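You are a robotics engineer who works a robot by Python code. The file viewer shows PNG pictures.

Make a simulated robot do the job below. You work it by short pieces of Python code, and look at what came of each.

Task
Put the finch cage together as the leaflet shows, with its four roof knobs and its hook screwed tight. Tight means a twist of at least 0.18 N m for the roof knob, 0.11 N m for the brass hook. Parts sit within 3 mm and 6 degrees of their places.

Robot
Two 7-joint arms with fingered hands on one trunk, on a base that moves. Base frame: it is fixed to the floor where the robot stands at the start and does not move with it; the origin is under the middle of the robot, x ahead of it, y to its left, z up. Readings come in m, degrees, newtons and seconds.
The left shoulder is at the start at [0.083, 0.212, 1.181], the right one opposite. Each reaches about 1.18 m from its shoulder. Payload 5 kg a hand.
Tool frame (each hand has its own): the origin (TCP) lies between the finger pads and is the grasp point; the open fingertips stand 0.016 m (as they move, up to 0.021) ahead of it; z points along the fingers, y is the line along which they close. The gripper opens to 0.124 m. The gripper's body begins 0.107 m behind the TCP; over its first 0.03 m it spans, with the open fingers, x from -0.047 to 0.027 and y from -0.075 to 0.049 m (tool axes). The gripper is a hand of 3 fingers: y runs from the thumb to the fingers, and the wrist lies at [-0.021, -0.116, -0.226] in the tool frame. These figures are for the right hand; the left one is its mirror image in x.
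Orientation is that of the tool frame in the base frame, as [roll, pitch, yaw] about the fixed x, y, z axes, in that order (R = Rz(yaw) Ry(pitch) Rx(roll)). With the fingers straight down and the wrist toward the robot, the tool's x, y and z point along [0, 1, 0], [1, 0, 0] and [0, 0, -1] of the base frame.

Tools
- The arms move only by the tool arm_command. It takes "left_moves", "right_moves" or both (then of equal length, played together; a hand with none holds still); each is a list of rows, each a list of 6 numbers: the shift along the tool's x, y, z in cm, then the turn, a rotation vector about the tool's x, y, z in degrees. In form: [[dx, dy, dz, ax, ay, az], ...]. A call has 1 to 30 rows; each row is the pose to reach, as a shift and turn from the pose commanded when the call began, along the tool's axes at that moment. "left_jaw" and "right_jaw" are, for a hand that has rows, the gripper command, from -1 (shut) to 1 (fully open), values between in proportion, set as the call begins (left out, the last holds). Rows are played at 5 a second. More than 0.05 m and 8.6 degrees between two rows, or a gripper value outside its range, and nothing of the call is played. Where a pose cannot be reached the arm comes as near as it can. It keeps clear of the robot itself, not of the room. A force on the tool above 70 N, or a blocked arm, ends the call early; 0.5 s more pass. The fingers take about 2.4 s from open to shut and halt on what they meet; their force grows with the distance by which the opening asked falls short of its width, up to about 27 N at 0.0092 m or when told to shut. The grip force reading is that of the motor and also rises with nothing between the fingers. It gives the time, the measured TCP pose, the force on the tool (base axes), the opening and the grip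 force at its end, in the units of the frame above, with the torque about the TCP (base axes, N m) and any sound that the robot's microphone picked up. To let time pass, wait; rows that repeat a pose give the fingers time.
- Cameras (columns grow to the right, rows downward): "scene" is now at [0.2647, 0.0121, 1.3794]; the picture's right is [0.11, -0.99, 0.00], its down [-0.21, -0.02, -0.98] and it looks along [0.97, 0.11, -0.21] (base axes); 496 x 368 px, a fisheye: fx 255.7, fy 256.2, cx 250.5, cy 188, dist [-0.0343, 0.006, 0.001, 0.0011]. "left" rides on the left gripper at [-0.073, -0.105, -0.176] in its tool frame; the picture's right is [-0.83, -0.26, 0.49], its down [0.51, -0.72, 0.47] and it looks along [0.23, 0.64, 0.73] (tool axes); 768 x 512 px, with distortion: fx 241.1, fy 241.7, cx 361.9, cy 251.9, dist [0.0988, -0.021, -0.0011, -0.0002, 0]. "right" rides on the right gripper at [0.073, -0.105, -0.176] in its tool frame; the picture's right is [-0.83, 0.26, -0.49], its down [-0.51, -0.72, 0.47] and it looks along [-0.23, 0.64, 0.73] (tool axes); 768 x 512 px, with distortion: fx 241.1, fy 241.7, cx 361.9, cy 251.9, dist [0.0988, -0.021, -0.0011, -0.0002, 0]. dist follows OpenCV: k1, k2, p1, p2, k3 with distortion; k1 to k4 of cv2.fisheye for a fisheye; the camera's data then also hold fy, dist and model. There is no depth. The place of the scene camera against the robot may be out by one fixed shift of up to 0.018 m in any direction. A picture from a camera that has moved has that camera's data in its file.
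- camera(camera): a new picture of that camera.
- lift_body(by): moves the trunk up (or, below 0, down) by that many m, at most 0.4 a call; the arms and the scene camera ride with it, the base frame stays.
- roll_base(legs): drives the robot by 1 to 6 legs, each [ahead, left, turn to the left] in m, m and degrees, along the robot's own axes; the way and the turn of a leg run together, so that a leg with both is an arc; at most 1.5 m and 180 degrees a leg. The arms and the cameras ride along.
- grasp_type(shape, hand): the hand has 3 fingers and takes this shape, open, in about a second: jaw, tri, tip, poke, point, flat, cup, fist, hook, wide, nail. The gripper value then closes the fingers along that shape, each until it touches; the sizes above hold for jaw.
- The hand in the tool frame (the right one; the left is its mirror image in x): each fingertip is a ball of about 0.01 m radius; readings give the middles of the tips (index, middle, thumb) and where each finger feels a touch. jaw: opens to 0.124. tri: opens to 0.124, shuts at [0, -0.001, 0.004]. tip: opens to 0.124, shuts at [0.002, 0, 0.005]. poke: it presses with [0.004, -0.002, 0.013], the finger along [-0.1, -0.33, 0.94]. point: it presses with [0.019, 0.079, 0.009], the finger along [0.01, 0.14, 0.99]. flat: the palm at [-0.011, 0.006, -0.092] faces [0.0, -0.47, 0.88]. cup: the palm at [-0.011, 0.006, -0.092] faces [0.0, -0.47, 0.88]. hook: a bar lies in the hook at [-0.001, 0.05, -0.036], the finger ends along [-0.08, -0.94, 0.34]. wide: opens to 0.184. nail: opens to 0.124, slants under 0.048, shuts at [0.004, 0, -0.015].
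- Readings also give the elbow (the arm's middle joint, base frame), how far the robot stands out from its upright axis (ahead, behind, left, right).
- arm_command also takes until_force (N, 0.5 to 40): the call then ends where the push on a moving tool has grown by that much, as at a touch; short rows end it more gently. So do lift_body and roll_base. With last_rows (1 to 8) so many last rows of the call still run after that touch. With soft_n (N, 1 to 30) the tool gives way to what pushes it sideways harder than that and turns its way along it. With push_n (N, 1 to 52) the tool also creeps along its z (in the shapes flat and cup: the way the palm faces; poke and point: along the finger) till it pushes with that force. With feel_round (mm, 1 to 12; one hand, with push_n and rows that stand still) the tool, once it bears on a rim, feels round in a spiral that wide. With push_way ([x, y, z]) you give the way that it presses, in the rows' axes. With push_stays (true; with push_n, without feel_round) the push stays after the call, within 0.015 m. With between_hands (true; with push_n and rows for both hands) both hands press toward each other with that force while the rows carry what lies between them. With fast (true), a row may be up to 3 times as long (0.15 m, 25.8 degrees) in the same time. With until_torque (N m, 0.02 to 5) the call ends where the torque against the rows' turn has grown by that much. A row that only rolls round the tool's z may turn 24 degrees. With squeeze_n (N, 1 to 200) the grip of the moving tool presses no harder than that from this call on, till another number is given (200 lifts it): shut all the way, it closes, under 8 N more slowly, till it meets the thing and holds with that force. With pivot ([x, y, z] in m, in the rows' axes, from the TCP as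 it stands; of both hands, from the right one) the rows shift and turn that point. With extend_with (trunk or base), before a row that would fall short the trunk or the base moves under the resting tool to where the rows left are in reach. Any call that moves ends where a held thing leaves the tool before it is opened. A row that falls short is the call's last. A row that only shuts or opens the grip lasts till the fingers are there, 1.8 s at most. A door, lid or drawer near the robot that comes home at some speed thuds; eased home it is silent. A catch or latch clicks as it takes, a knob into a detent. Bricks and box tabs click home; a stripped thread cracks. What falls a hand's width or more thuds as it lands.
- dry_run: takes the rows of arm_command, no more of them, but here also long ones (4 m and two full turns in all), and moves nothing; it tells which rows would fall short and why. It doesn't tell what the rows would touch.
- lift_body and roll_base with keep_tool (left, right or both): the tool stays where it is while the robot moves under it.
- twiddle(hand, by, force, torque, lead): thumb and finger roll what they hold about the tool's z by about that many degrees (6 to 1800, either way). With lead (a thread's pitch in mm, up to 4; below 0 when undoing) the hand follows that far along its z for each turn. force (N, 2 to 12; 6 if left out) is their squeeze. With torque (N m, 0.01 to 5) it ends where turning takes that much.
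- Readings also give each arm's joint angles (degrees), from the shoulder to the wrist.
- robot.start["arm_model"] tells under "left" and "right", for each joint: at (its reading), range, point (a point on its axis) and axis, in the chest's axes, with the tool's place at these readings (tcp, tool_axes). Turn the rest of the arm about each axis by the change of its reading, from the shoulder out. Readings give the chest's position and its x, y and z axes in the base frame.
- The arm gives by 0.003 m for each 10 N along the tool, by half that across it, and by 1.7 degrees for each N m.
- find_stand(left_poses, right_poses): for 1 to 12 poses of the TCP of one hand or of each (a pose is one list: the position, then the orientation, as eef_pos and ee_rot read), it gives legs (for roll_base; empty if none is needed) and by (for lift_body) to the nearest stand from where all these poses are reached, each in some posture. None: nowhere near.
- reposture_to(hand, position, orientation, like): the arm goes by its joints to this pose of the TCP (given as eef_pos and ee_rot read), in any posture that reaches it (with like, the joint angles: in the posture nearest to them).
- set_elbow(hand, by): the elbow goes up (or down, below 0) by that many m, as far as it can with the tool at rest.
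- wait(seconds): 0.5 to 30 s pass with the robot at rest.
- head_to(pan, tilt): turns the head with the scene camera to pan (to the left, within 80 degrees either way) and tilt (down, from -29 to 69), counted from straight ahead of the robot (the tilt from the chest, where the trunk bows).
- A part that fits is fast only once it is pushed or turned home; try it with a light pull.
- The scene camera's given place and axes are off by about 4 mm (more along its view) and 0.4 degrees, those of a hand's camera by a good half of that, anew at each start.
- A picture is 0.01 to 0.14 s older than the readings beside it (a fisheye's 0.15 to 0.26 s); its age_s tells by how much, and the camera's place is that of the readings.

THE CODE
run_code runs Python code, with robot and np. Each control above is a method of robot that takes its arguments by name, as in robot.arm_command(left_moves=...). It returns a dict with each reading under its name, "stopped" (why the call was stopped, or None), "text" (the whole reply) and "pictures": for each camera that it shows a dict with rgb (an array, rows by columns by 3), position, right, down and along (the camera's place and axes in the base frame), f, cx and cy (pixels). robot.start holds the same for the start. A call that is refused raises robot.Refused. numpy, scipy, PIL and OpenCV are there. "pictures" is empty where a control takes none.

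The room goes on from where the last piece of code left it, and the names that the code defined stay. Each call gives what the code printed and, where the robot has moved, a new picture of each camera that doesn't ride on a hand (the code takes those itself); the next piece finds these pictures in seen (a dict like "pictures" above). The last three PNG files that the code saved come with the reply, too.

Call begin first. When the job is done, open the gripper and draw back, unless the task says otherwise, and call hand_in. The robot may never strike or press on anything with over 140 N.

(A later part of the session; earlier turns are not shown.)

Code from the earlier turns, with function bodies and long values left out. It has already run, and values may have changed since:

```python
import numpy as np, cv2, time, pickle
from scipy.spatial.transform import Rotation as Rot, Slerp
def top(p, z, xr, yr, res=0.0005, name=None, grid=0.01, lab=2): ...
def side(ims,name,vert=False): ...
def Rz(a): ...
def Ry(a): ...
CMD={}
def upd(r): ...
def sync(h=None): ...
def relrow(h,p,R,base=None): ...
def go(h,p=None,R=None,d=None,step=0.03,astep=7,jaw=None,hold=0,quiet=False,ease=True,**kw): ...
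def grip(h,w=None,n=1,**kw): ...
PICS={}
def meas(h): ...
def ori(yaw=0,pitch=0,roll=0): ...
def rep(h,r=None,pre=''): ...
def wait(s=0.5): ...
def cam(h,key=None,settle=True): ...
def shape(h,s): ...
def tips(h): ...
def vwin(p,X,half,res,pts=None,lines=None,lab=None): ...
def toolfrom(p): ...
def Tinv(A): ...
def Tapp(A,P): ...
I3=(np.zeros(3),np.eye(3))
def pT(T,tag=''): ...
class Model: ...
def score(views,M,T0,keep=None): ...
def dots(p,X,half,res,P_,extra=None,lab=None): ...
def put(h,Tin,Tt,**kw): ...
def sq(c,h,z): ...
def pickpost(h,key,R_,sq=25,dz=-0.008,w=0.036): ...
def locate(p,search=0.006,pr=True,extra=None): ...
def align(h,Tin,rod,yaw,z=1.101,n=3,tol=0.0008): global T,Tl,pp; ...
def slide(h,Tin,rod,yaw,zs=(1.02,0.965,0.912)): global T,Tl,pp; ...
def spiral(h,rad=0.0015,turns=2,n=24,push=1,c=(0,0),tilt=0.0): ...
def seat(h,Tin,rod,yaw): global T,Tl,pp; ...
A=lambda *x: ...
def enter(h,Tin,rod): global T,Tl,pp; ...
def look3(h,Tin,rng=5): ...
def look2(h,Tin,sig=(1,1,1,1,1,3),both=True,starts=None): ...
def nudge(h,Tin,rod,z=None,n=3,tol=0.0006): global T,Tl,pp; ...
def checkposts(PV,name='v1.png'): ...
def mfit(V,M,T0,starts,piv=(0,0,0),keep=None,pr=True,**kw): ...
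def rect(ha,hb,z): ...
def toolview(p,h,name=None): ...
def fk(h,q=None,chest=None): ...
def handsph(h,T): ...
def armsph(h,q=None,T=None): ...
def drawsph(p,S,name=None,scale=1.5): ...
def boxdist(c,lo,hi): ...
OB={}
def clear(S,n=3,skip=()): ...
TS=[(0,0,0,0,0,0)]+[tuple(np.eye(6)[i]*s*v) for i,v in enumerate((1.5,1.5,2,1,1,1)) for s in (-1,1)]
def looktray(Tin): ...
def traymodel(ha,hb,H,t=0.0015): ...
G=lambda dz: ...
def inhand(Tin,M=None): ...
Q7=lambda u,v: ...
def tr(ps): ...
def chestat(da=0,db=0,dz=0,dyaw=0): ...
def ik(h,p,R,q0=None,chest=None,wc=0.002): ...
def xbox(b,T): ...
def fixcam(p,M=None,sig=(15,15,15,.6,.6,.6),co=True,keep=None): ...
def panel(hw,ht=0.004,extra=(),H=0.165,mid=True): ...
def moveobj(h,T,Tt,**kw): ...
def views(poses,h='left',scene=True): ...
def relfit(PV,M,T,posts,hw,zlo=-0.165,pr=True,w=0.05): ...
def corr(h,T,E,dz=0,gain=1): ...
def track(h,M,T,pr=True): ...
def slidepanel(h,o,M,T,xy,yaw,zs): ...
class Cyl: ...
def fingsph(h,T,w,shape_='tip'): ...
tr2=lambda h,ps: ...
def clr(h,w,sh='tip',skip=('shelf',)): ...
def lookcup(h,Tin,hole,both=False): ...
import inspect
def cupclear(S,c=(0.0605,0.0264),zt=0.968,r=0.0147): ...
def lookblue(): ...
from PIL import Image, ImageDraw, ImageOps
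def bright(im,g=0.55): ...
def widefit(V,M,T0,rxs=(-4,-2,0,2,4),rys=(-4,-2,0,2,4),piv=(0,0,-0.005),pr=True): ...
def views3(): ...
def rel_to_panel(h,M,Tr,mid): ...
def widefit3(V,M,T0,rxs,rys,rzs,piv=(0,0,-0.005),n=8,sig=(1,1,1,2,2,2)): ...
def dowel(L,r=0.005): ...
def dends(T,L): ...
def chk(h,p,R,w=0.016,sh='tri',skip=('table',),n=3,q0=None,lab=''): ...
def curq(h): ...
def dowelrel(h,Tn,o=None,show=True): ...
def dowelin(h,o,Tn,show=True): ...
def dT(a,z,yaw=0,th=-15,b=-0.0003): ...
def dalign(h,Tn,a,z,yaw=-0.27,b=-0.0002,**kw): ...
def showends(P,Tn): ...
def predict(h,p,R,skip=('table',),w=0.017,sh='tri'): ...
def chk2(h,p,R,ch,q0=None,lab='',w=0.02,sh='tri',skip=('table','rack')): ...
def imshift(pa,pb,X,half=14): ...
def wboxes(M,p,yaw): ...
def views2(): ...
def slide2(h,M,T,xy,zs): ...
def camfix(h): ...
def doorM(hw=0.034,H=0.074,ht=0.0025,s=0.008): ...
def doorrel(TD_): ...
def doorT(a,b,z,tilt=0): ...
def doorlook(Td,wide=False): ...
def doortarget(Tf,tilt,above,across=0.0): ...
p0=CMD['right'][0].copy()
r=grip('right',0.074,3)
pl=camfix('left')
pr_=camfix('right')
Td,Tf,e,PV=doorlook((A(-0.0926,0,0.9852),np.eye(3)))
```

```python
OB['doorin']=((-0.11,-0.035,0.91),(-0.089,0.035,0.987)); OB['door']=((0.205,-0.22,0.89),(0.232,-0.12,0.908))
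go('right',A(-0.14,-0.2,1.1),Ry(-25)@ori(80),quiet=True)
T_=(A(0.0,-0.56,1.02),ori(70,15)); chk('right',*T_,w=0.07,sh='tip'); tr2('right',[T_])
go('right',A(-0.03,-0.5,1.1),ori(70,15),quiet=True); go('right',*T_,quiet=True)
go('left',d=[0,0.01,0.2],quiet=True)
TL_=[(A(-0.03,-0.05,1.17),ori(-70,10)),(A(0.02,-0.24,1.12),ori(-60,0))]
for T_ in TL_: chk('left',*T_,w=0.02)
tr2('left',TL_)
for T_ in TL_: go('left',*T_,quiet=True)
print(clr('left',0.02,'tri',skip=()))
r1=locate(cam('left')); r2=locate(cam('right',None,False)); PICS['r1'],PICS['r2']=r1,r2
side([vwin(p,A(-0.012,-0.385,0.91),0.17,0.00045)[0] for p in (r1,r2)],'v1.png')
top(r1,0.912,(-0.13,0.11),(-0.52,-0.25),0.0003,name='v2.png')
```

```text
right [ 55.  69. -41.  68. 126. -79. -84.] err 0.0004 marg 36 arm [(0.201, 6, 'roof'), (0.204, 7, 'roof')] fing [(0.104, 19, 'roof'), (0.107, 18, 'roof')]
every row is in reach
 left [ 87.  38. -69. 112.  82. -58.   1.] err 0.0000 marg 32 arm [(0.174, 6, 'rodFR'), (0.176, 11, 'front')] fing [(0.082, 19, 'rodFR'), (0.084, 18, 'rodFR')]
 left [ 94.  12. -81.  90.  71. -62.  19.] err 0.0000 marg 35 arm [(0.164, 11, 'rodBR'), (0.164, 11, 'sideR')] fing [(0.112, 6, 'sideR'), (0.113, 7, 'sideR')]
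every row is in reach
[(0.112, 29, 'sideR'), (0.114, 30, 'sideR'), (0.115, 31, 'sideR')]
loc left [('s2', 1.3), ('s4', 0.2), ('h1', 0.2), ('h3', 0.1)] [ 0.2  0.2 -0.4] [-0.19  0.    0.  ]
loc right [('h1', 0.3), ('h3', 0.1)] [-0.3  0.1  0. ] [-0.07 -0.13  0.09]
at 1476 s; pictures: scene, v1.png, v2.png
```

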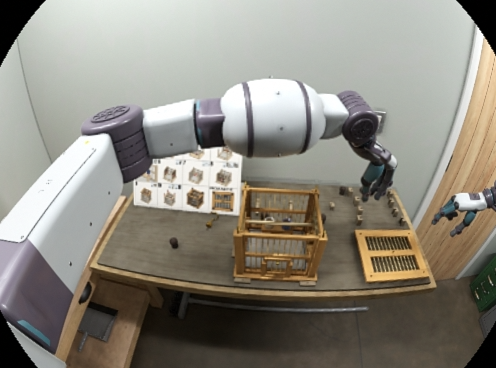

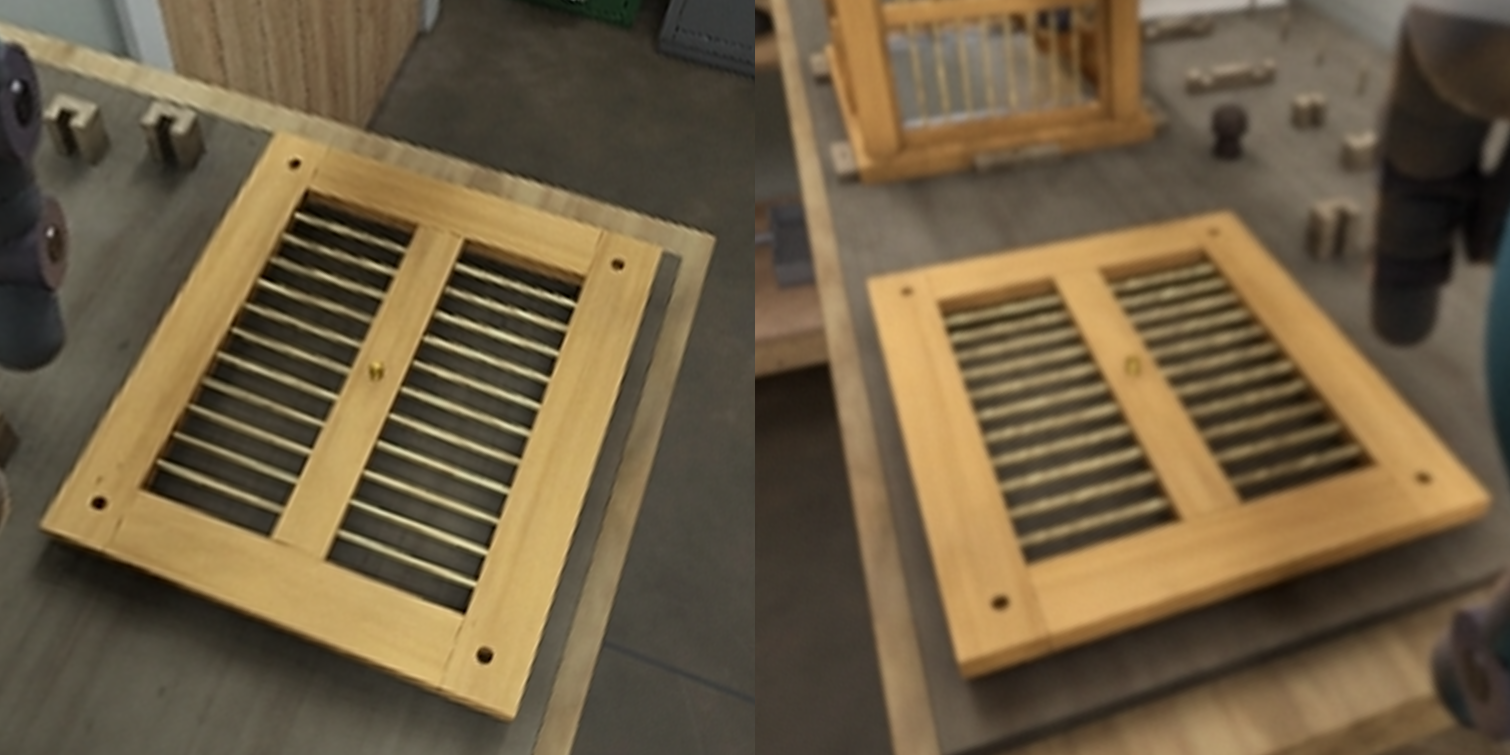

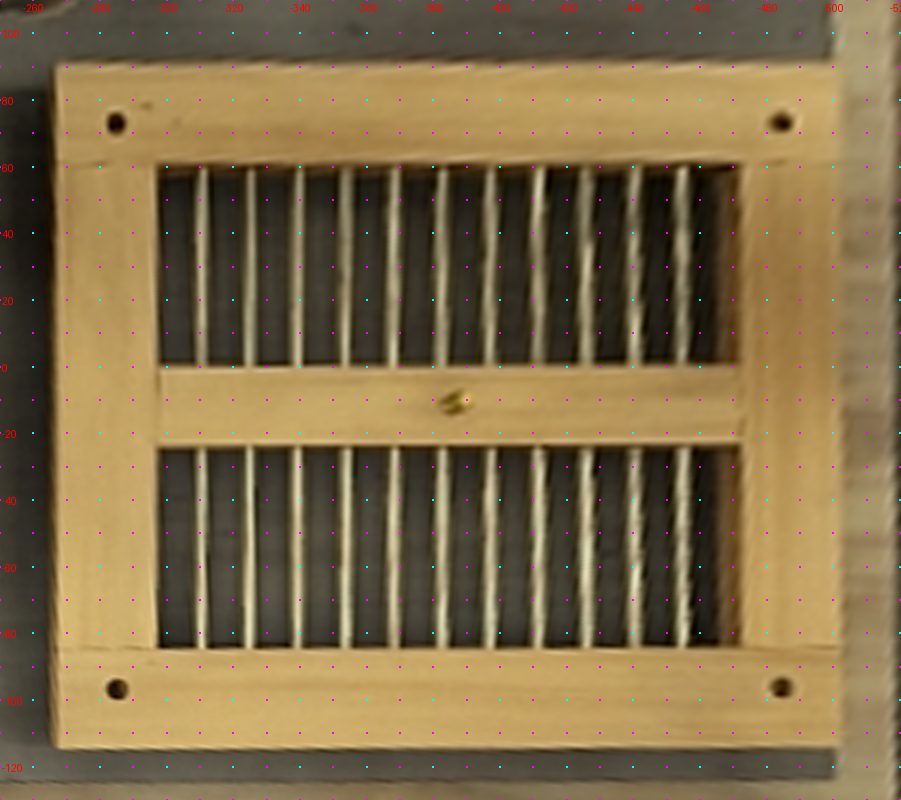

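```python
def roofM(t=0.010):
    return Model([((-0.103,-0.118,-t),(-0.073,0.118,0)),((0.073,-0.118,-t),(0.103,0.118,0)),((-0.103,-0.118,-t),(0.103,-0.088,0)),((-0.103,0.088,-t),(0.103,0.118,0)),((-0.012,-0.1,-t),(0.012,0.1,0))],ds=0.004)
V=[(p,I3) for p in (r1,r2,PICS['k1'],PICS['br'])]
for t in (0.008,0.009,0.010,0.011,0.012):
    M=roofM(t); T=mfit(V,M,(A(-0.0115,-0.385,0.912),np.eye(3)),TS[:7],sig=(1,1,1,.2,.2,.3),pr=False); print(t,round(score(V,M,T),2),end=' '); pT(T,'')
for h in ('left','right'):
    shape(h,'flat'); r=robot.wait(seconds=0.5); print(h,r[h+'_fingertips'])
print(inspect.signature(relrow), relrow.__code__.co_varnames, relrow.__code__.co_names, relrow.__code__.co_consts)
pl=cam('left'); pr_=cam('right',None,False); side([Image.fromarray(pl['rgb']),Image.fromarray(pr_['rgb'])],'v1.png')
```

```text
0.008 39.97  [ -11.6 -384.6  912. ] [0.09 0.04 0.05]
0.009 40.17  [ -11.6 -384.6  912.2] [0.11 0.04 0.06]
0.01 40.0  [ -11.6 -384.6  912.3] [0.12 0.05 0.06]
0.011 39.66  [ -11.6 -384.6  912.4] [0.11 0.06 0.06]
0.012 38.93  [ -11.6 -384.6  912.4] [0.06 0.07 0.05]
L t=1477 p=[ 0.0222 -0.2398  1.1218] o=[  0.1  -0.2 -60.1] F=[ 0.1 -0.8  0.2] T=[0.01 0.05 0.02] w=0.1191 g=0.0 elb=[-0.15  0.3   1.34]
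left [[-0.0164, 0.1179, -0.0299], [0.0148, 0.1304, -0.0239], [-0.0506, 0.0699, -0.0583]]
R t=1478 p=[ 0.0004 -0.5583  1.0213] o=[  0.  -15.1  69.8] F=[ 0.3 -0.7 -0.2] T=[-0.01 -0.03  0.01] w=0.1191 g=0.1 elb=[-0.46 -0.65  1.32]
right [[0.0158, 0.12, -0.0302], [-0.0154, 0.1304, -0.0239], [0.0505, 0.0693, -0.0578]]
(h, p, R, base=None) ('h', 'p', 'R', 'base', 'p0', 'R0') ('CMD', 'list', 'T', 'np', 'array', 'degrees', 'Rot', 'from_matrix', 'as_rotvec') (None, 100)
at 1479 s; pictures: scene, v1.png
```

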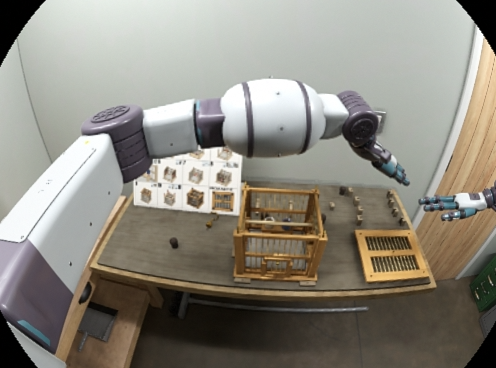

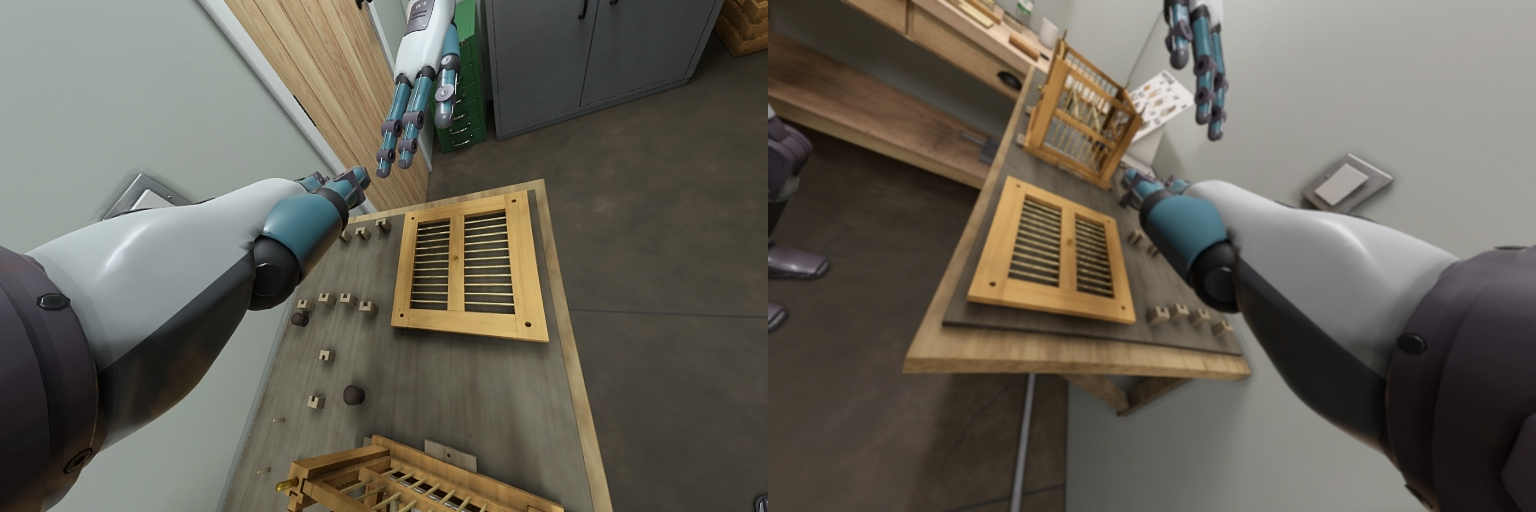

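```python
MR=roofM(0.0095); TR0=(A(-0.0116,-0.3846,0.9122),np.eye(3))
nT=A(0,-0.47,0.88); nT/=np.linalg.norm(nT); dT_=A(0,nT[2],-nT[1])
def flatR(h,phi=20,lean=0):
    n=A(0,-1,0) if h=='left' else A(0,1,0)
    d=A(-np.sin(np.radians(phi)),0,-np.cos(np.radians(phi)))
    l=np.radians(lean); n,d=n*np.cos(l)-d*np.sin(l),d*np.cos(l)+n*np.sin(l)
    y=nT[1]*n+dT_[1]*d; z=nT[2]*n+dT_[2]*d; return np.stack([np.cross(y,z),y,z],1)
CF=A(0,0.1248,-0.027)   # mid of the two tip centres in tool frame
def flatpose(h,Troof,gap=0.0,dz=-0.0055,phi=20,lean=0):
    s=1 if h=='left' else -1; R=Troof[1]@flatR(h,phi,lean); c=Tapp(Troof,(0,s*(0.118+0.0095+gap),dz)); return (c-R@CF,R)
for h in ('left','right'):
    q0=curq(h)
    for T_ in ((TR0[0]+[0,0,0.2],np.eye(3)),TR0,(TR0[0]+[0,0,0.21],np.eye(3)),(A(0,-0.2,1.125),np.eye(3)),(A(0,0,1.125),np.eye(3)),(A(0,0,1.08),np.eye(3))):
        P=flatpose(h,T_); q=ik(h,*P,q0); q0=q[0]; print(h,np.round(T_[0],2),np.round(q[0]),'err %.4f marg %.0f'%q[1:],clear(armsph(h,q[0],P),2))
```

```text
left [-0.01 -0.38  1.11] [108.  -0. -93.  65. 125. -75. 155.] err 0.0002 marg 17 [(0.17, 6, 'rodBR'), (0.179, 6, 'postBR')]
left [-0.01 -0.38  0.91] [ 91.  -1. -92.  61. 110. -70. 151.] err 0.0001 marg 21 [(0.071, 13, 'rodBR'), (0.072, 14, 'rodBR')]
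left [-0.01 -0.38  1.12] [109.  -0. -93.  65. 126. -75. 155.] err 0.0002 marg 17 [(0.177, 6, 'rodBR'), (0.187, 6, 'postBR')]
left [ 0.   -0.2   1.12] [110.  20. -95.  81. 127. -77. 151.] err 0.0001 marg 21 [(0.13, 6, 'rodBR'), (0.146, 6, 'back')]
left [0.   0.   1.12] [110.  39. -95.  88. 127. -84. 142.] err 0.0001 marg 30 [(0.13, 6, 'rodBL'), (0.148, 6, 'postBL')]
left [0.   0.   1.08] [106.  39. -94.  89. 124. -82. 141.] err 0.0001 marg 31 [(0.09, 6, 'rodBL'), (0.105, 6, 'postBL')]
right [-0.01 -0.38  1.11] [ 116.   62. -106.   71.  125. -103.  106.] err 0.0002 marg 12 [(0.204, 8, 'wall'), (0.239, 9, 'wall')]
right [-0.01 -0.38  0.91] [ 92.  60. -94.  67. 117. -92.  99.] err 0.0001 marg 23 [(0.09, 6, 'roof'), (0.103, 7, 'roof')]
right [-0.01 -0.38  1.12] [ 117.   61. -106.   71.  126. -104.  106.] err 0.0002 marg 11 [(0.204, 8, 'wall'), (0.239, 9, 'wall')]
right [ 0.   -0.2   1.12] [113.  55. -98.  83. 127. -95. 124.] err 0.0001 marg 20 [(0.192, 8, 'wall'), (0.209, 8, 'switch')]
right [0.   0.   1.12] [110.  41. -95.  88. 127. -85. 140.] err 0.0001 marg 30 [(0.13, 6, 'rodBR'), (0.148, 6, 'postBR')]
right [0.   0.   1.08] [106.  42. -94.  89. 124. -83. 139.] err 0.0001 marg 32 [(0.09, 6, 'rodBR'), (0.105, 6, 'postBR')]
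at 1480 s; pictures: scene
```

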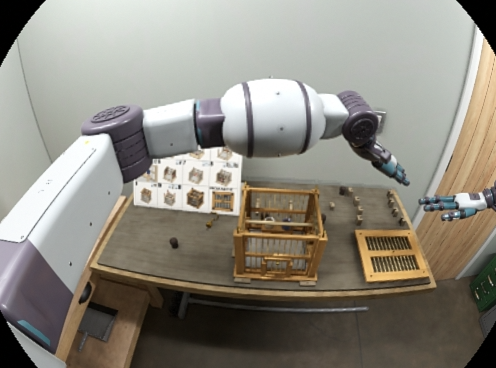

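```python
Tup=(TR0[0]+[0,0,0.2],np.eye(3))
PLp=flatpose('left',Tup,gap=0.02); PRp=flatpose('right',Tup,gap=0.02)
print(PLp[0],PRp[0])
WL=[(A(0.0,-0.15,1.25),ori(-30,-25)),(A(0.0,-0.2,1.25),ori(30,-50)),PLp]
WRr=[(A(0.0,-0.58,1.22),ori(50,-10)),(A(0.0,-0.57,1.25),ori(-10,-40)),PRp]
tr2('left',WL); tr2('right',WRr)
go('left',*WL[0],quiet=True)
for T_ in WRr: go('right',*T_,quiet=True)
for T_ in WL[1:]: go('left',*T_,quiet=True)
rep('left'); rep('right'); print(curq('left'),curq('right'))
pl=cam('left'); pr_=cam('right',None,False); side([Image.fromarray(pl['rgb']),Image.fromarray(pr_['rgb'])],'v1.png')
```

```text
[ 0.0217 -0.3197  1.1982] [ 0.0217 -0.4495  1.1982]
every row is in reach
every row is in reach
L t=1497 p=[ 0.0219 -0.3189  1.1971] o=[ 37.7  56.  122.5] F=[ 0.5  0.2 -0.9] T=[ 0.01 -0.03 -0.02] w=0.1191 g=0.0 elb=[-0.14  0.21  1.38]
R t=1497 p=[ 0.0227 -0.4496  1.1969] o=[ -37.8   56.1 -122.5] F=[ 0.1 -0.2  0.4] T=[ 0.01  0.02 -0.03] w=0.0 g=0.0 elb=[-0.37 -0.6   1.41]
[104.5   2.3 -88.   67.4 119.2 -78.  157.1] [ 115.2   61.7 -105.5   68.2  124.8 -104.5  103.1]
at 1499 s; pictures: scene, v1.png
```

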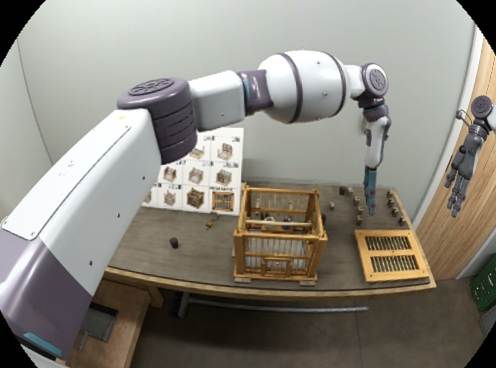

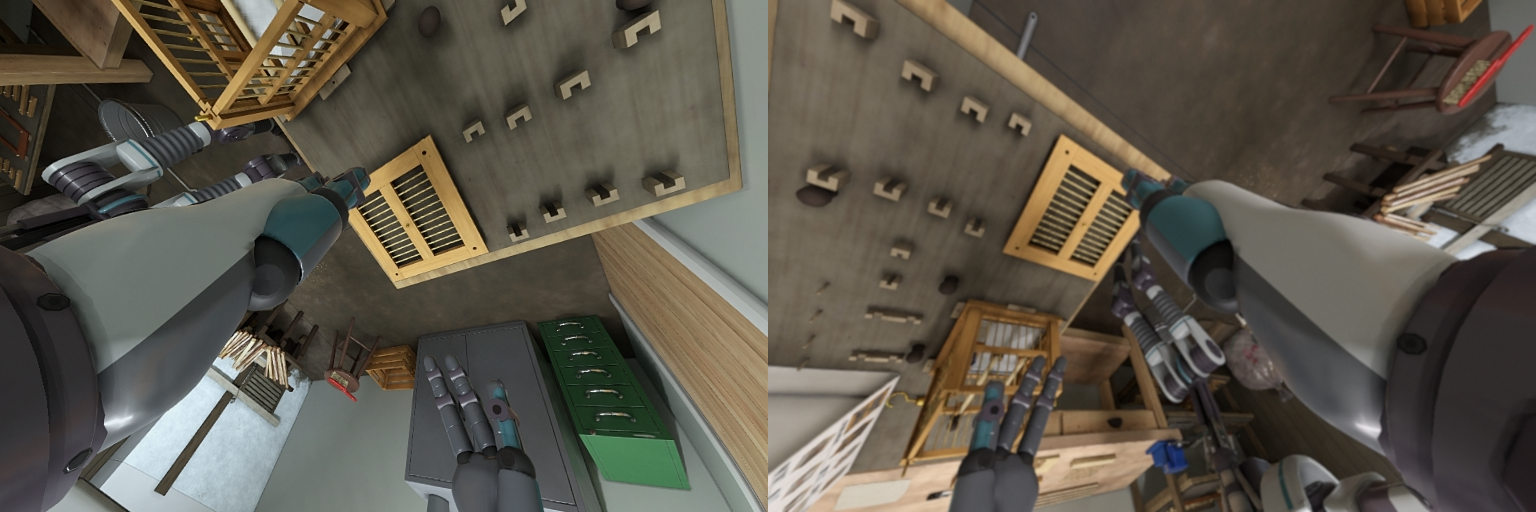

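```python
from scipy.spatial.transform import Slerp
def go2(TL,TR,step=0.02,astep=4,hold=0,quiet=False,**kw):
    tg={'left':TL,'right':TR}; n=1
    for h in tg:
        n=max(n,int(np.ceil(np.linalg.norm(tg[h][0]-CMD[h][0])/step)),int(np.ceil(np.degrees(Rot.from_matrix(CMD[h][1].T@tg[h][1]).magnitude())/astep)))
    assert n+hold<=30,n
    rows={}
    for h in tg:
        sl=Slerp([0,1],Rot.from_matrix([CMD[h][1],tg[h][1]])); ts=[(i+1)/n for i in range(n)]+[1]*hold
        rows[h]=[[float(x) for x in relrow(h,CMD[h][0]+(tg[h][0]-CMD[h][0])*t,sl(t).as_matrix())] for t in ts]
    r=robot.arm_command(left_moves=rows['left'],right_moves=rows['right'],**kw); upd(r)
    if r['stopped'] or 'push_n' in kw: sync()
    else:
        for h in tg: CMD[h]=(np.array(tg[h][0]),tg[h][1])
    if not quiet or r['stopped']: rep('left',r); rep('right',r)
    return r
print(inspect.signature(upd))
Th=(TR0[0]+[0,0,0.035],np.eye(3))
sync()
r=go2(flatpose('left',Th,gap=0.012),flatpose('right',Th,gap=0.012),step=0.02,hold=1)
print(np.round(tips('left'),4)); print(np.round(tips('right'),4))
def roofviews(): return [cam('left'),cam('right',None,False)]
PV=roofviews()
for p in PV:
    T=mfit([(p,I3)],MR,TR0,TS[:7],sig=(2,2,2,.3,.3,.3),pr=False); pT(T,p['cam']+' roof'); p['Troof']=T
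    h=p['cam']; Tl=toolfrom(p); r_=robot.wait(seconds=0.5); loc=np.array(r_[h+'_fingertips']); print(h,'tips in roof frame',np.round(Tapp(Tinv(T),Tapp(Tl,loc[:2]))*1000,1).tolist())
side([dots(p,TR0[0],0.17,0.00048,MR.pts(p['Troof'],p)) for p in PV],'v1.png')
```

```text
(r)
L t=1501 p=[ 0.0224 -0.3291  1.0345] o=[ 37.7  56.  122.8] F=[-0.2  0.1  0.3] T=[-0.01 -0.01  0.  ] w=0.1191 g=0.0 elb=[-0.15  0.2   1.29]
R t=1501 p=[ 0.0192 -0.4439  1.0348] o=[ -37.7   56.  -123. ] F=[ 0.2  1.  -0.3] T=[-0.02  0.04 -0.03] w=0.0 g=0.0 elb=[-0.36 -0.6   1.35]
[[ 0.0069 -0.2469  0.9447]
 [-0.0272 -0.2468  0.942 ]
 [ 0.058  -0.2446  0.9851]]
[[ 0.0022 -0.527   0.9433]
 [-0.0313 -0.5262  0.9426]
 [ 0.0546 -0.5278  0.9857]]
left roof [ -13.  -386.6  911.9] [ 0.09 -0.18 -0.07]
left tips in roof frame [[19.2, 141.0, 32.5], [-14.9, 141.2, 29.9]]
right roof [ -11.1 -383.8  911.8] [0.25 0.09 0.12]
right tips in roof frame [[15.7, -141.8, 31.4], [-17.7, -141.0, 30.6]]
at 1503 s; pictures: scene, v1.png
```

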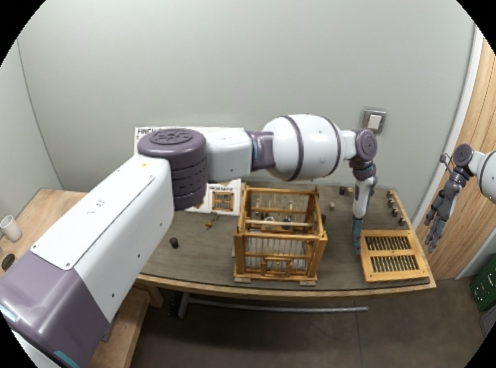

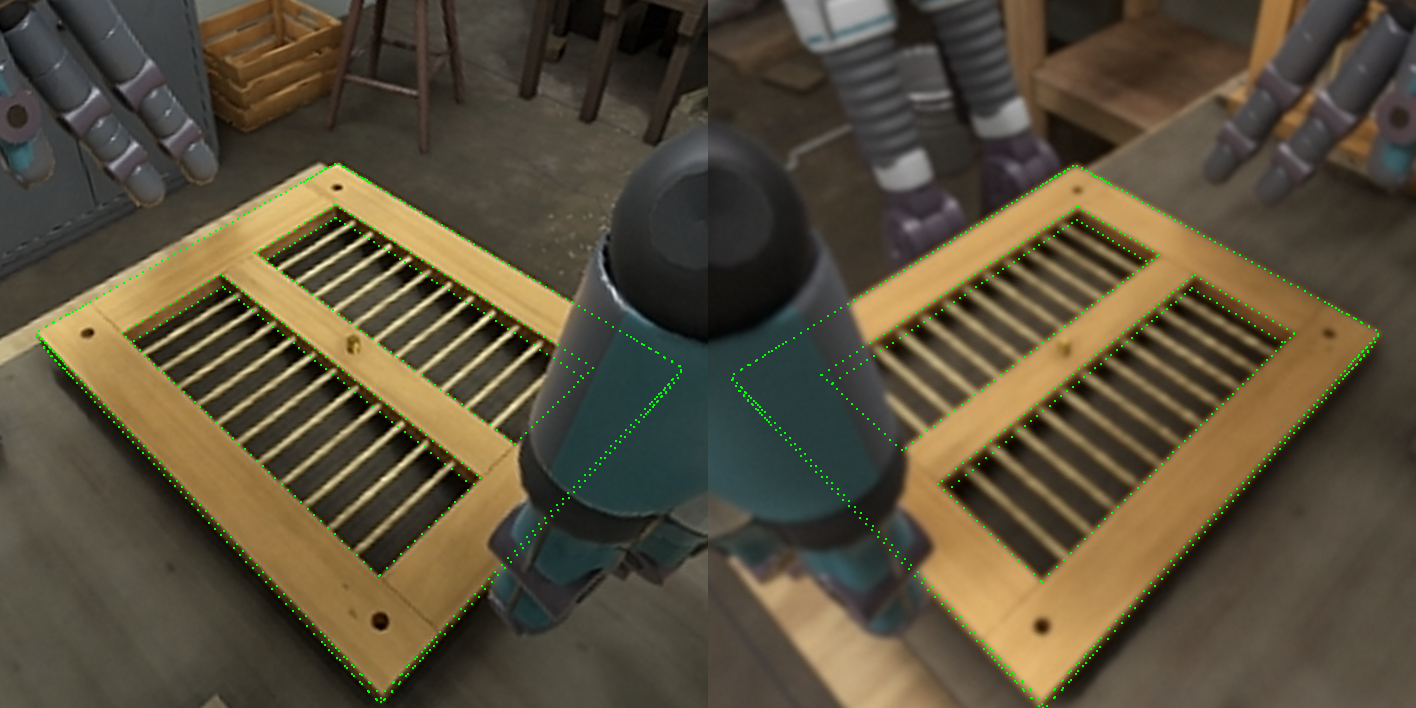

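```python
PHI={'left':24,'right':21}
def roofgrip(gap,dz): return [flatpose(h,TR0,gap=gap,dz=dz,phi=PHI[h],lean=6) for h in ('left','right')]
def tipsrel(T0,show=False):
    out={}; PV=roofviews(); r_=robot.wait(seconds=0.5)
    for p in PV:
        T=mfit([(p,I3)],MR,T0,TS[:7],sig=(2,2,2,.3,.3,.3),pr=False); p['Troof']=T
        h=p['cam']; Tl=toolfrom(p); loc=np.array(r_[h+'_fingertips']); out[h]=Tapp(Tinv(T),Tapp(Tl,loc[:2])); print(h,'tips in roof frame',np.round(out[h]*1000,1).tolist(),end=' '); pT(T,'roof')
    if show: side([dots(p,T0[0],0.17,0.00048,MR.pts(p['Troof'],p)) for p in PV],'v1.png')
    return out,PV
r=go2(*roofgrip(0.008,0.004),step=0.008,astep=2,hold=1,until_force=4)
o,PV=tipsrel(TR0)
tg={}
for h,s in (('left',1),('right',-1)):
    m_=o[h].mean(0); tg[h]=(CMD[h][0]+A(0,s*0.1315,-0.0052)-m_,CMD[h][1])
r=go2(tg['left'],tg['right'],step=0.0015,hold=1,until_force=2)
o,PV=tipsrel(TR0,True)
```

```text
L t=1504 p=[ 0.0321 -0.3209  1.0149] o=[ 49.4  57.9 134.9] F=[0.8 0.2 0.1] T=[-0.   -0.02  0.01] w=0.1191 g=0.1 elb=[-0.16  0.21  1.26]
R t=1504 p=[ 0.025  -0.4489  1.0168] o=[ -45.2   59.9 -130.9] F=[0.8 0.1 0.4] T=[-0.02 -0.02  0.04] w=0.0 g=0.1 elb=[-0.35 -0.59  1.33]
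left tips in roof frame [[21.0, 138.5, 5.9], [-13.2, 137.2, 5.7]] roof [ -13.4 -386.6  913.2] [ 0.01 -0.04 -0.11]
right tips in roof frame [[16.7, -138.4, 3.8], [-16.8, -136.5, 3.6]] roof [ -11.3 -384.8  913.6] [-0.16  0.05 -0.02]
L t=1508 p=[ 0.0282 -0.3294  1.0035] o=[ 49.4  57.9 134.9] F=[ 0.4  0.  -0.7] T=[-0.02 -0.05  0.01] w=0.1191 g=0.0 elb=[-0.16  0.2   1.25]
R t=1508 p=[ 0.0261 -0.4436  1.007 ] o=[ -45.    59.9 -130.9] F=[ 0.7  0.5 -0.1] T=[-0.04 -0.01  0.03] w=0.0 g=0.1 elb=[-0.35 -0.59  1.33]
left tips in roof frame [[16.4, 131.9, -5.4], [-17.8, 130.7, -5.6]] roof [ -13.5 -386.7  912.4] [ 0.07 -0.15 -0.06]
right tips in roof frame [[17.1, -133.2, -4.3], [-16.3, -131.3, -4.5]] roof [ -12.  -384.1  913. ] [ 0.02  0.09 -0.  ]
at 1509 s; pictures: scene, v1.png
```

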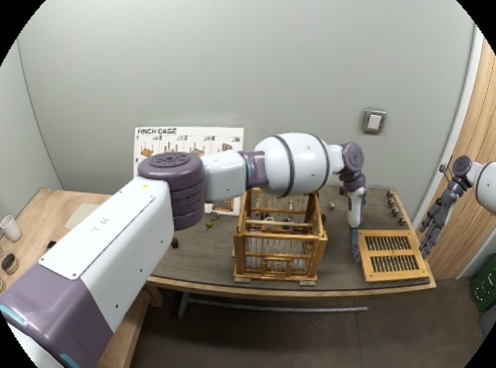

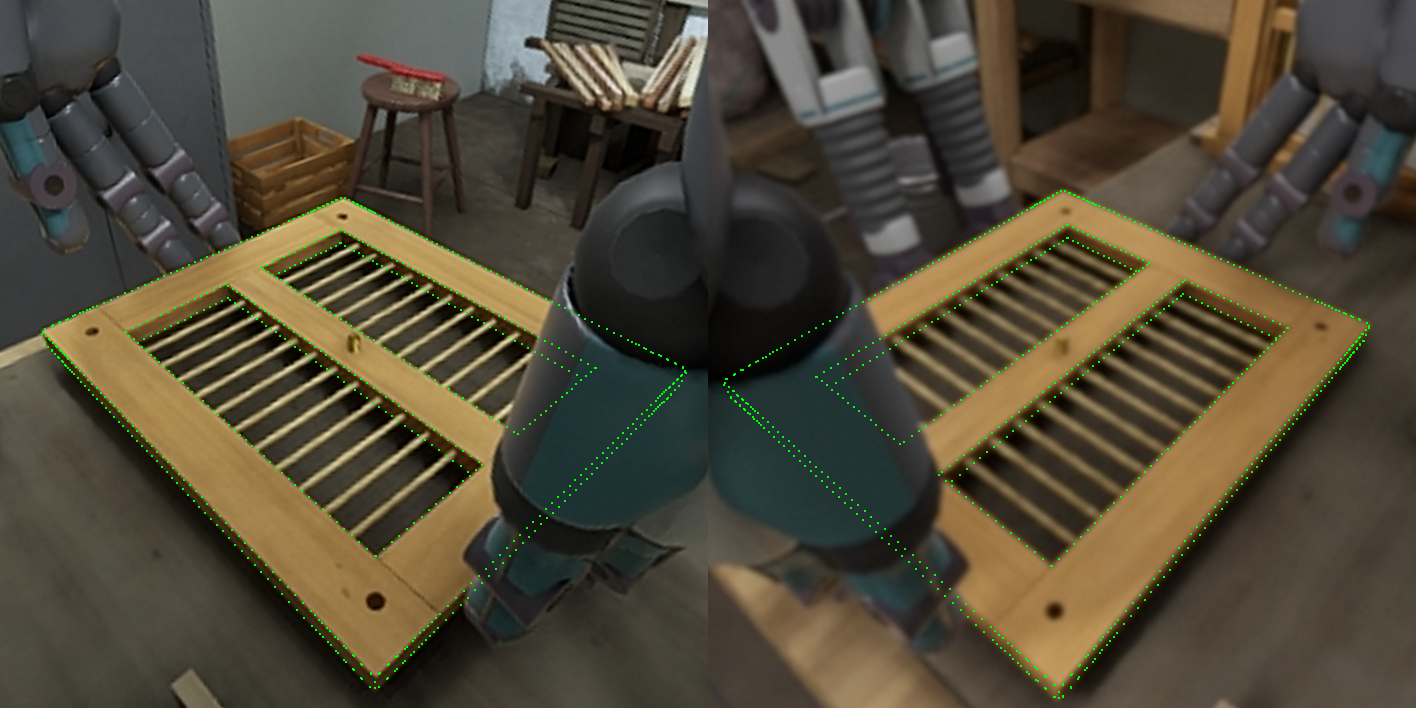

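```python
def rotabout(T,c,R): return (c+R@(T[0]-c),R@T[1])
cL=Tapp(CMD['left'],CF); cR=Tapp(CMD['right'],CF)
TLn=rotabout(CMD['left'],cL,Rz(-2)); TRn=rotabout(CMD['right'],cR,Rz(3.2)); TRn=(TRn[0]+[0,0,-0.001],TRn[1])
r=go2(TLn,TRn,astep=1,hold=1,until_force=2,quiet=True)
r=go('left',d=[0,-0.008,0],step=0.0007,until_force=0.8,filt=0,ease=False)
r=go('right',d=[0,0.008,0],step=0.0007,until_force=0.8,filt=0,ease=False)
o,PV=tipsrel(TR0); r=robot.wait(seconds=0.5); print(r.get('left_touch'),r.get('right_touch'))
```

```text
L t=1512 p=[ 0.0258 -0.3342  1.002 ] o=[ 49.3  57.8 132.8] F=[0.1 0.1 0.3] T=[-0.02  0.01 -0.02] w=0.1191 g=0.0 elb=[-0.16  0.19  1.25] STOP:stopped in row 10 (left hand): the force on the tool changed by as much as was asked; the commanded pose now lies on the row's line, as far along as the tool got |stopped in row 10 (left hand): the force on the tool changed by as much as was asked; the commanded pose now lies on the row's line, as far along as the tool got
R t=1514 p=[ 0.0208 -0.4401  1.0058] o=[ -44.8   59.6 -127.7] F=[-0.  -1.   0.6] T=[-0.04 -0.    0.01] w=0.119 g=0.1 elb=[-0.34 -0.59  1.33] STOP:stopped in row 5 (right hand): the force on the tool changed by as much as was asked; the commanded pose now lies on the row's line, as far along as the tool got |right_touch: [[0.0162, 0.116, -0.0223], None, None] |stopped in row 5 (right hand): the force on the tool changed by as much as was asked; the commanded pose now lies on the row's line, as far along as the tool got
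left tips in roof frame [[15.7, 126.5, -6.4], [-18.4, 127.7, -8.0]] roof [ -13.1 -387.7  912.4] [-0.34 -0.35  0.27]
right tips in roof frame [[18.5, -125.3, -3.4], [-16.1, -128.6, -5.2]] roof [ -11.7 -385.5  914.7] [ 0.06 -0.01  0.07]
[[-0.017, 0.1165, -0.0224], [0.0145, 0.1283, -0.0163], None] [[0.017, 0.1137, -0.0206], None, None]
at 1515 s; pictures: scene
```

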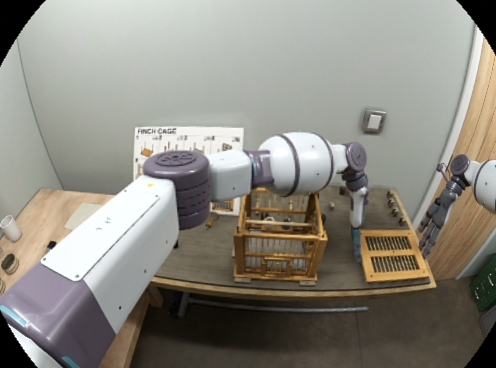

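```python
cR=Tapp(CMD['right'],CF); TRn=rotabout(CMD['right'],cR,Rz(-1.5)); go('right',*TRn,astep=1,filt=0,quiet=True)
def carry(d=(0,0,0),w=(0,0,0),c=None,step=0.01,astep=1,hold=1,F=12,quiet=False,**kw):
    # shift d and turn w (deg, rotvec, W axes) of the point c, both hands, squeezing
    d=np.array(d,float); w=np.array(w,float); n=max(1,int(np.ceil(np.linalg.norm(d)/step)),int(np.ceil(np.linalg.norm(w)/astep))); assert n+hold<=30
    ts=[(i+1)/n for i in range(n)]
    if n>4: ts=[0.5*t+0.5*(0.5-0.5*np.cos(np.pi*t)) for t in ts]
    ts+=[1]*hold
    m={h:meas(h) for h in ('left','right')}
    if c is None: c=(Tapp(m['left'],CF)+Tapp(m['right'],CF))/2
    rows={h:[[float(x) for x in list(m[h][1].T@d*t*100)+list(m[h][1].T@w*t)] for t in ts] for h in m}
    piv=[float(x) for x in m['right'][1].T@(c-m['right'][0])]
    r=robot.arm_command(left_moves=rows['left'],right_moves=rows['right'],push_n=F,between_hands=True,pivot=piv,**kw); upd(r); sync()
    if not quiet or r['stopped']: rep('left',r); rep('right',r)
    return r
r=carry(hold=8,F=10); print(r['text'][-900:])
o,PV=tipsrel(TR0,True)
```

```text
L t=1519 p=[ 0.027  -0.3407  1.0019] o=[ 47.1  56.4 130.5] F=[-0.2 10.2 -1.1] T=[ 0.97 -0.05 -0.42] w=0.0 g=0.1 elb=[-0.16  0.18  1.26] |left_mean force: [-0.75, 7.01, -0.07] |left_touch: [[-0.0157, 0.1155, -0.0237], [0.0151, 0.1295, -0.0185], None]
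R t=1519 p=[ 0.023  -0.4359  1.005 ] o=[ -43.    58.3 -127.2] F=[ -0.3 -10.9   0. ] T=[-0.99  0.01  0.35] w=0.0001 g=0.0 elb=[-0.35 -0.59  1.33] |right_mean force: [1.12, -6.69, -0.39] |right_touch: [[0.0164, 0.1168, -0.024], [-0.0153, 0.1293, -0.0183], None]
ot: [-114.3, 21.0, 8.7]
right_wrist_force: [1.1, -10.8, 0.0]
right_mean force: [1.12, -6.69, -0.39]
right_ft_torque: [-0.98, -0.12, 0.35]
right_gripper_width: 0.0001
right_grip_force: 0.0
right_shape: flat
right_fingertips: [[0.016, 0.119, -0.0313], [-0.0153, 0.1319, -0.0237], [0.0505, 0.0693, -0.0578]]
right_touch: [[0.0164, 0.1168, -0.024], [-0.0153, 0.1293, -0.0183], -]
right_joint angles: [99.6, 58.8, -107.7, 64.1, 127.6, -90.6, 93.9]
right_elbow: [0.5221, -0.6577, 1.3349]
left joints allow a turn about the tool's z of: [240.0, -50.0]
right joints allow a turn about the tool's z of: [40.0, -180.0]
trunk travel left (down, up): [-0.54, 0.023]
robot x, y, heading: [0.1472, -0.0994, 7.6]
stands out: [0.837, 0.26, 0.279, 0.723]
chest position: [0.1494, -0.0982, 1.3624]
chest axes: [[0.9687, 0.1283, -0.2126], [-0.1312, 0.9914, 0.0001], [0.2108, 0.0278, 0.9771]]
head pan, tilt: [4.9, 38.0]
left tips in roof frame [[16.3, 125.5, -6.7], [-18.2, 125.7, -5.7]] roof [ -12.  -386.9  914.2] [-0.34  0.03 -0.11]
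right tips in roof frame [[18.4, -125.5, -2.8], [-16.1, -127.0, -5.2]] roof [ -10.6 -386.3  913.2] [ 0.07  0.25 -0.35]
at 1520 s; pictures: scene, v1.png
```

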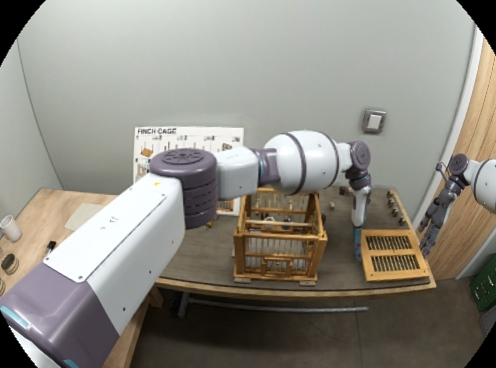

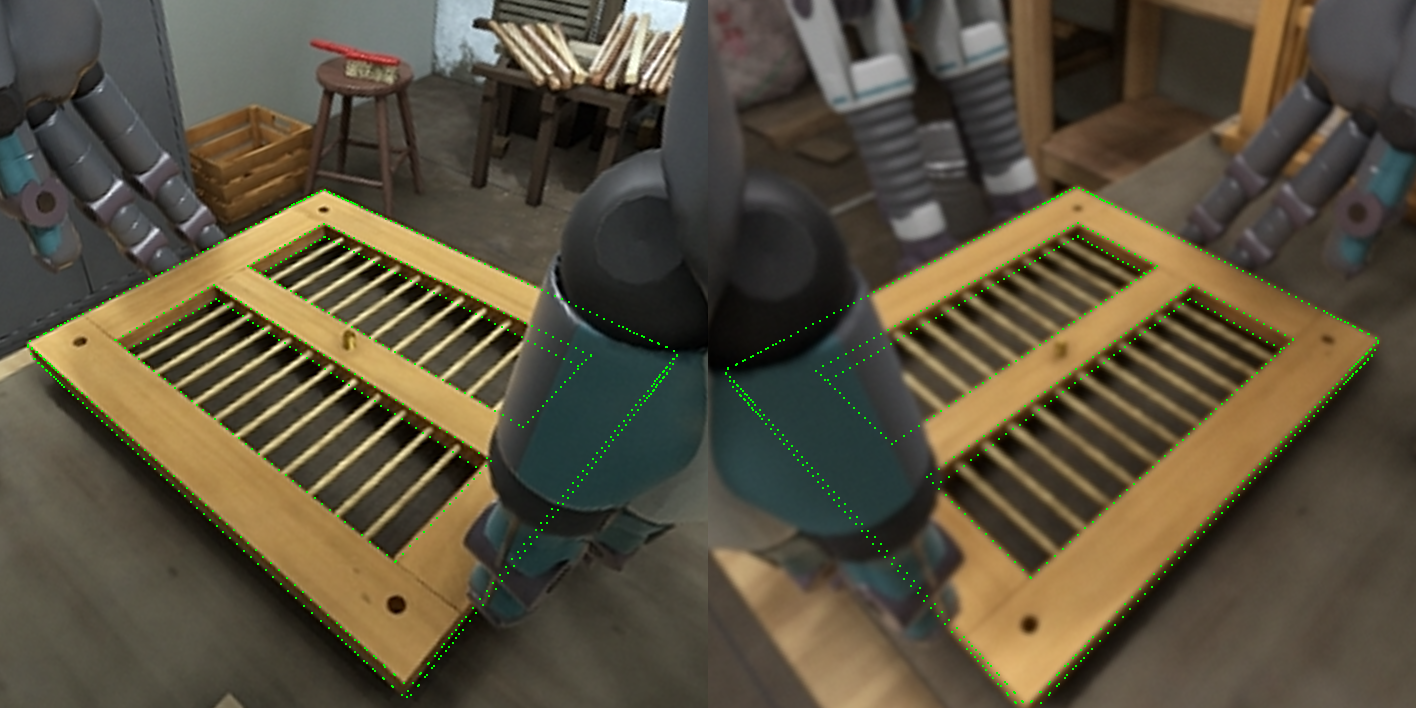

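```python
r=carry((0,0,0.012),step=0.002,hold=2,F=12)
Tc=(TR0[0]+[0,-0.001,0.012],np.eye(3))
o,PV=tipsrel(Tc)
r=wait(4); rep('left',r); rep('right',r)
o,PV=tipsrel(Tc,True)
```

```text
L t=1522 p=[ 0.0251 -0.3401  1.0135] o=[ 46.9  56.4 130. ] F=[ 0.5 12.4 -0.7] T=[ 1.05 -0.06 -0.44] w=0.0001 g=0.0 elb=[-0.15  0.18  1.26] |left_mean force: [-1.42, 11.92, -0.92] |left_touch: [[-0.017, 0.1163, -0.024], [0.0143, 0.1285, -0.0182], None]
R t=1522 p=[ 0.0231 -0.4367  1.0174] o=[ -42.6   58.2 -127. ] F=[ -0.2 -12.2  -0.4] T=[-1.05 -0.01  0.44] w=0.0 g=0.0 elb=[-0.35 -0.59  1.34] |right_mean force: [1.63, -12.16, -0.84] |right_touch: [[0.0162, 0.1158, -0.0243], [-0.0152, 0.1281, -0.0169], None]
left tips in roof frame [[17.2, 126.5, -5.9], [-18.0, 126.7, -5.9]] roof [ -11.3 -388.1  924.3] [-0.52 -0.56  0.04]
right tips in roof frame [[17.8, -125.7, -4.9], [-15.9, -126.0, -5.4]] roof [ -10.5 -385.5  925.1] [-0.09 -0.2  -0.09]
L t=1527 p=[ 0.025  -0.3401  1.0134] o=[ 46.7  56.5 130. ] F=[ 0.6 12.3 -1. ] T=[ 1.07 -0.06 -0.42] w=0.119 g=0.0 elb=[-0.15  0.18  1.26] |left_mean force: [-1.63, 11.94, -1.07] |left_touch: [[-0.0158, 0.1144, -0.0242], [0.0148, 0.1276, -0.0167], None]
R t=1527 p=[ 0.023  -0.4368  1.0174] o=[ -42.7   58.1 -126.9] F=[ -0.8 -12.4  -0.4] T=[-1.11 -0.01  0.43] w=0.1192 g=0.1 elb=[-0.35 -0.59  1.34] |right_mean force: [1.47, -12.08, -0.84] |right_touch: [[0.0161, 0.1146, -0.0237], [-0.0145, 0.1282, -0.0167], None]
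left tips in roof frame [[15.5, 126.3, -5.6], [-16.3, 126.7, -5.5]] roof [ -11.  -388.1  924.4] [-0.34 -0.48  0.03]
right tips in roof frame [[18.2, -126.7, -3.6], [-17.0, -126.5, -6.5]] roof [ -10.  -385.1  925.3] [ 0.12 -0.27 -0.14]
at 1528 s; pictures: scene, v1.png
```

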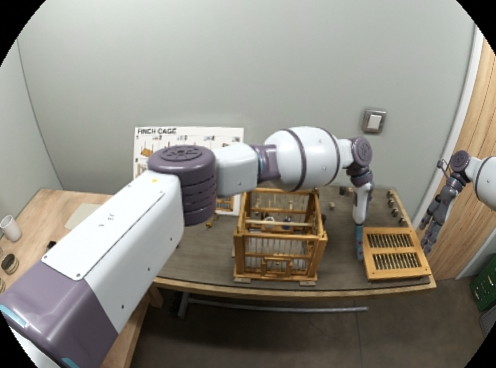

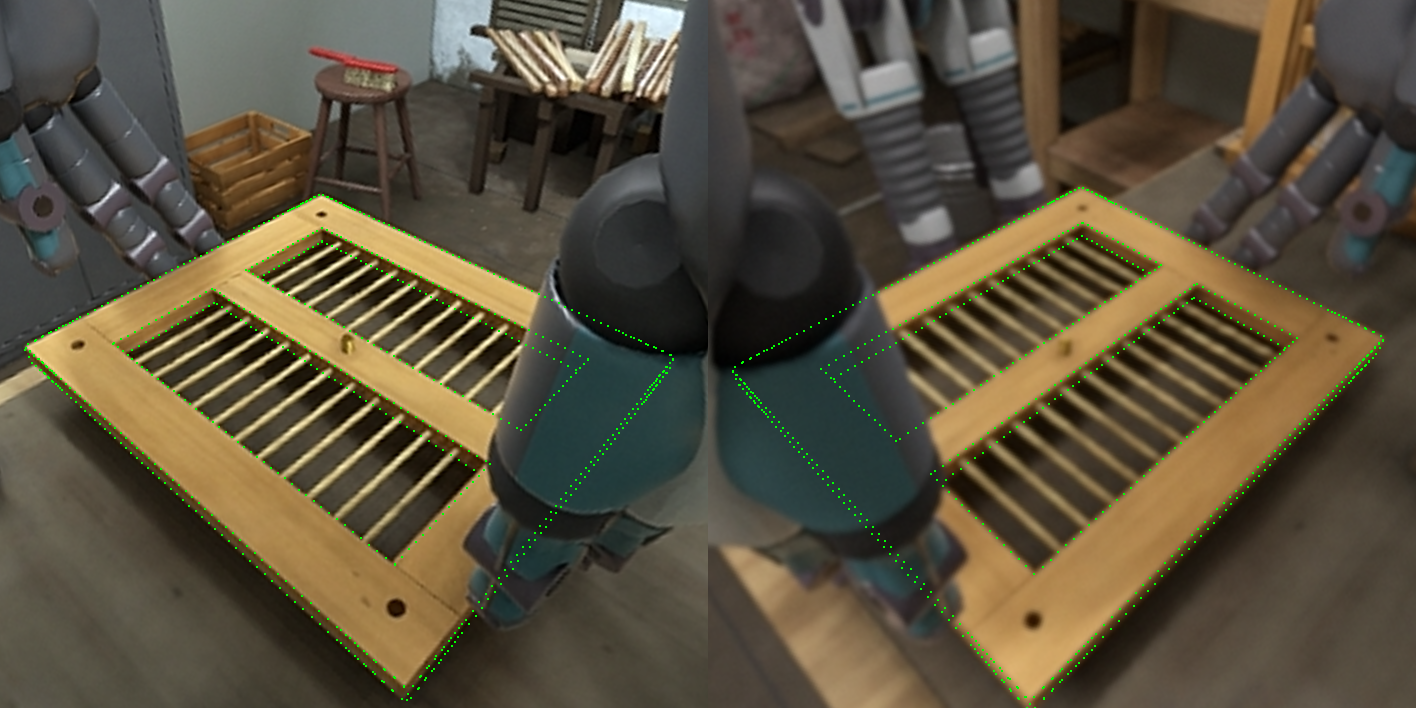

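```python
def dry2(ds):
    rows={h:[[float(x) for x in list(meas(h)[1].T@np.array(d)*100)+[0,0,0]] for d in ds] for h in ('left','right')}
    print(robot.dry_run(left_moves=rows['left'],right_moves=rows['right'])['text'].split('\n')[0][:400])
dry2([(0,0,0.1),(0,0,0.2),(0.005,0.13,0.2),(0.01,0.26,0.2),(0.011,0.386,0.2),(0.011,0.386,0.155)])
r=carry((0,0,0.1),step=0.007,hold=2,F=12)
if not r['stopped']:
    o,PV=tipsrel((Tc[0]+[0,0,0.1],np.eye(3)))
    r=carry((0,0,0.1),step=0.007,hold=2,F=12)
    Tc=(Tc[0]+[0,0,0.2],np.eye(3)); o,PV=tipsrel(Tc,True); print(curq('left'),curq('right'))
```

```text
every row is in reach
L t=1531 p=[ 0.0261 -0.3398  1.113 ] o=[ 47.   56.5 130.2] F=[-0.1 11.7 -1.4] T=[ 1.03 -0.05 -0.44] w=0.1191 g=0.1 elb=[-0.15  0.19  1.31] |left_mean force: [-1.23, 11.52, -0.78] |left_touch: [[-0.0161, 0.1163, -0.0234], [0.0149, 0.128, -0.0181], None]
R t=1531 p=[ 0.0228 -0.436   1.116 ] o=[ -42.7   58.3 -127.1] F=[ -0.1 -11.8  -0.9] T=[-1.07 -0.01  0.42] w=0.119 g=0.0 elb=[-0.37 -0.6   1.37] |right_mean force: [1.54, -11.24, -0.9] |right_touch: [[0.0161, 0.1153, -0.0243], [-0.015, 0.1275, -0.0168], None]
left tips in roof frame [[16.2, 127.4, -6.1], [-16.3, 127.1, -5.9]] roof [ -11.9 -388.1 1024.7] [-0.15 -0.42 -0.07]
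right tips in roof frame [[17.5, -127.3, -5.3], [-16.4, -127.0, -5.5]] roof [ -10.4 -387.2 1024.9] [-0.3  -0.12 -0.24]
L t=1536 p=[ 0.0248 -0.3397  1.2127] o=[ 46.8  56.6 130.2] F=[ 0.6 10.8 -0.6] T=[ 1.   -0.08 -0.41] w=0.0002 g=0.0 elb=[-0.15  0.19  1.36] |left_mean force: [-1.28, 11.08, -1.25] |left_touch: [[-0.0168, 0.1158, -0.024], [0.0147, 0.1268, -0.0176], None]
R t=1536 p=[ 0.0229 -0.4354  1.2171] o=[ -42.9   58.4 -127.2] F=[  0.4 -11.2  -0.7] T=[-1.04 -0.03  0.39] w=0.0001 g=0.1 elb=[-0.36 -0.6   1.39] |right_mean force: [1.37, -11.23, -0.68] |right_touch: [[0.0163, 0.1167, -0.0255], [-0.0147, 0.1295, -0.0186], None]
left tips in roof frame [[16.4, 125.8, -6.4], [-17.5, 127.2, -5.9]] roof [ -11.3 -387.7 1126. ] [-0.14 -0.69 -0.11]
right tips in roof frame [[18.2, -125.9, -2.4], [-15.7, -125.5, -4.9]] roof [ -10.5 -385.  1126. ] [ 0.27 -0.24 -0.45]
[101.7  -0.2 -82.6  62.5 119.4 -81.2 156.2] [ 111.8   61.5  -98.6   67.6  125.9 -107.3  105.4]
at 1539 s; pictures: scene, v1.png
```

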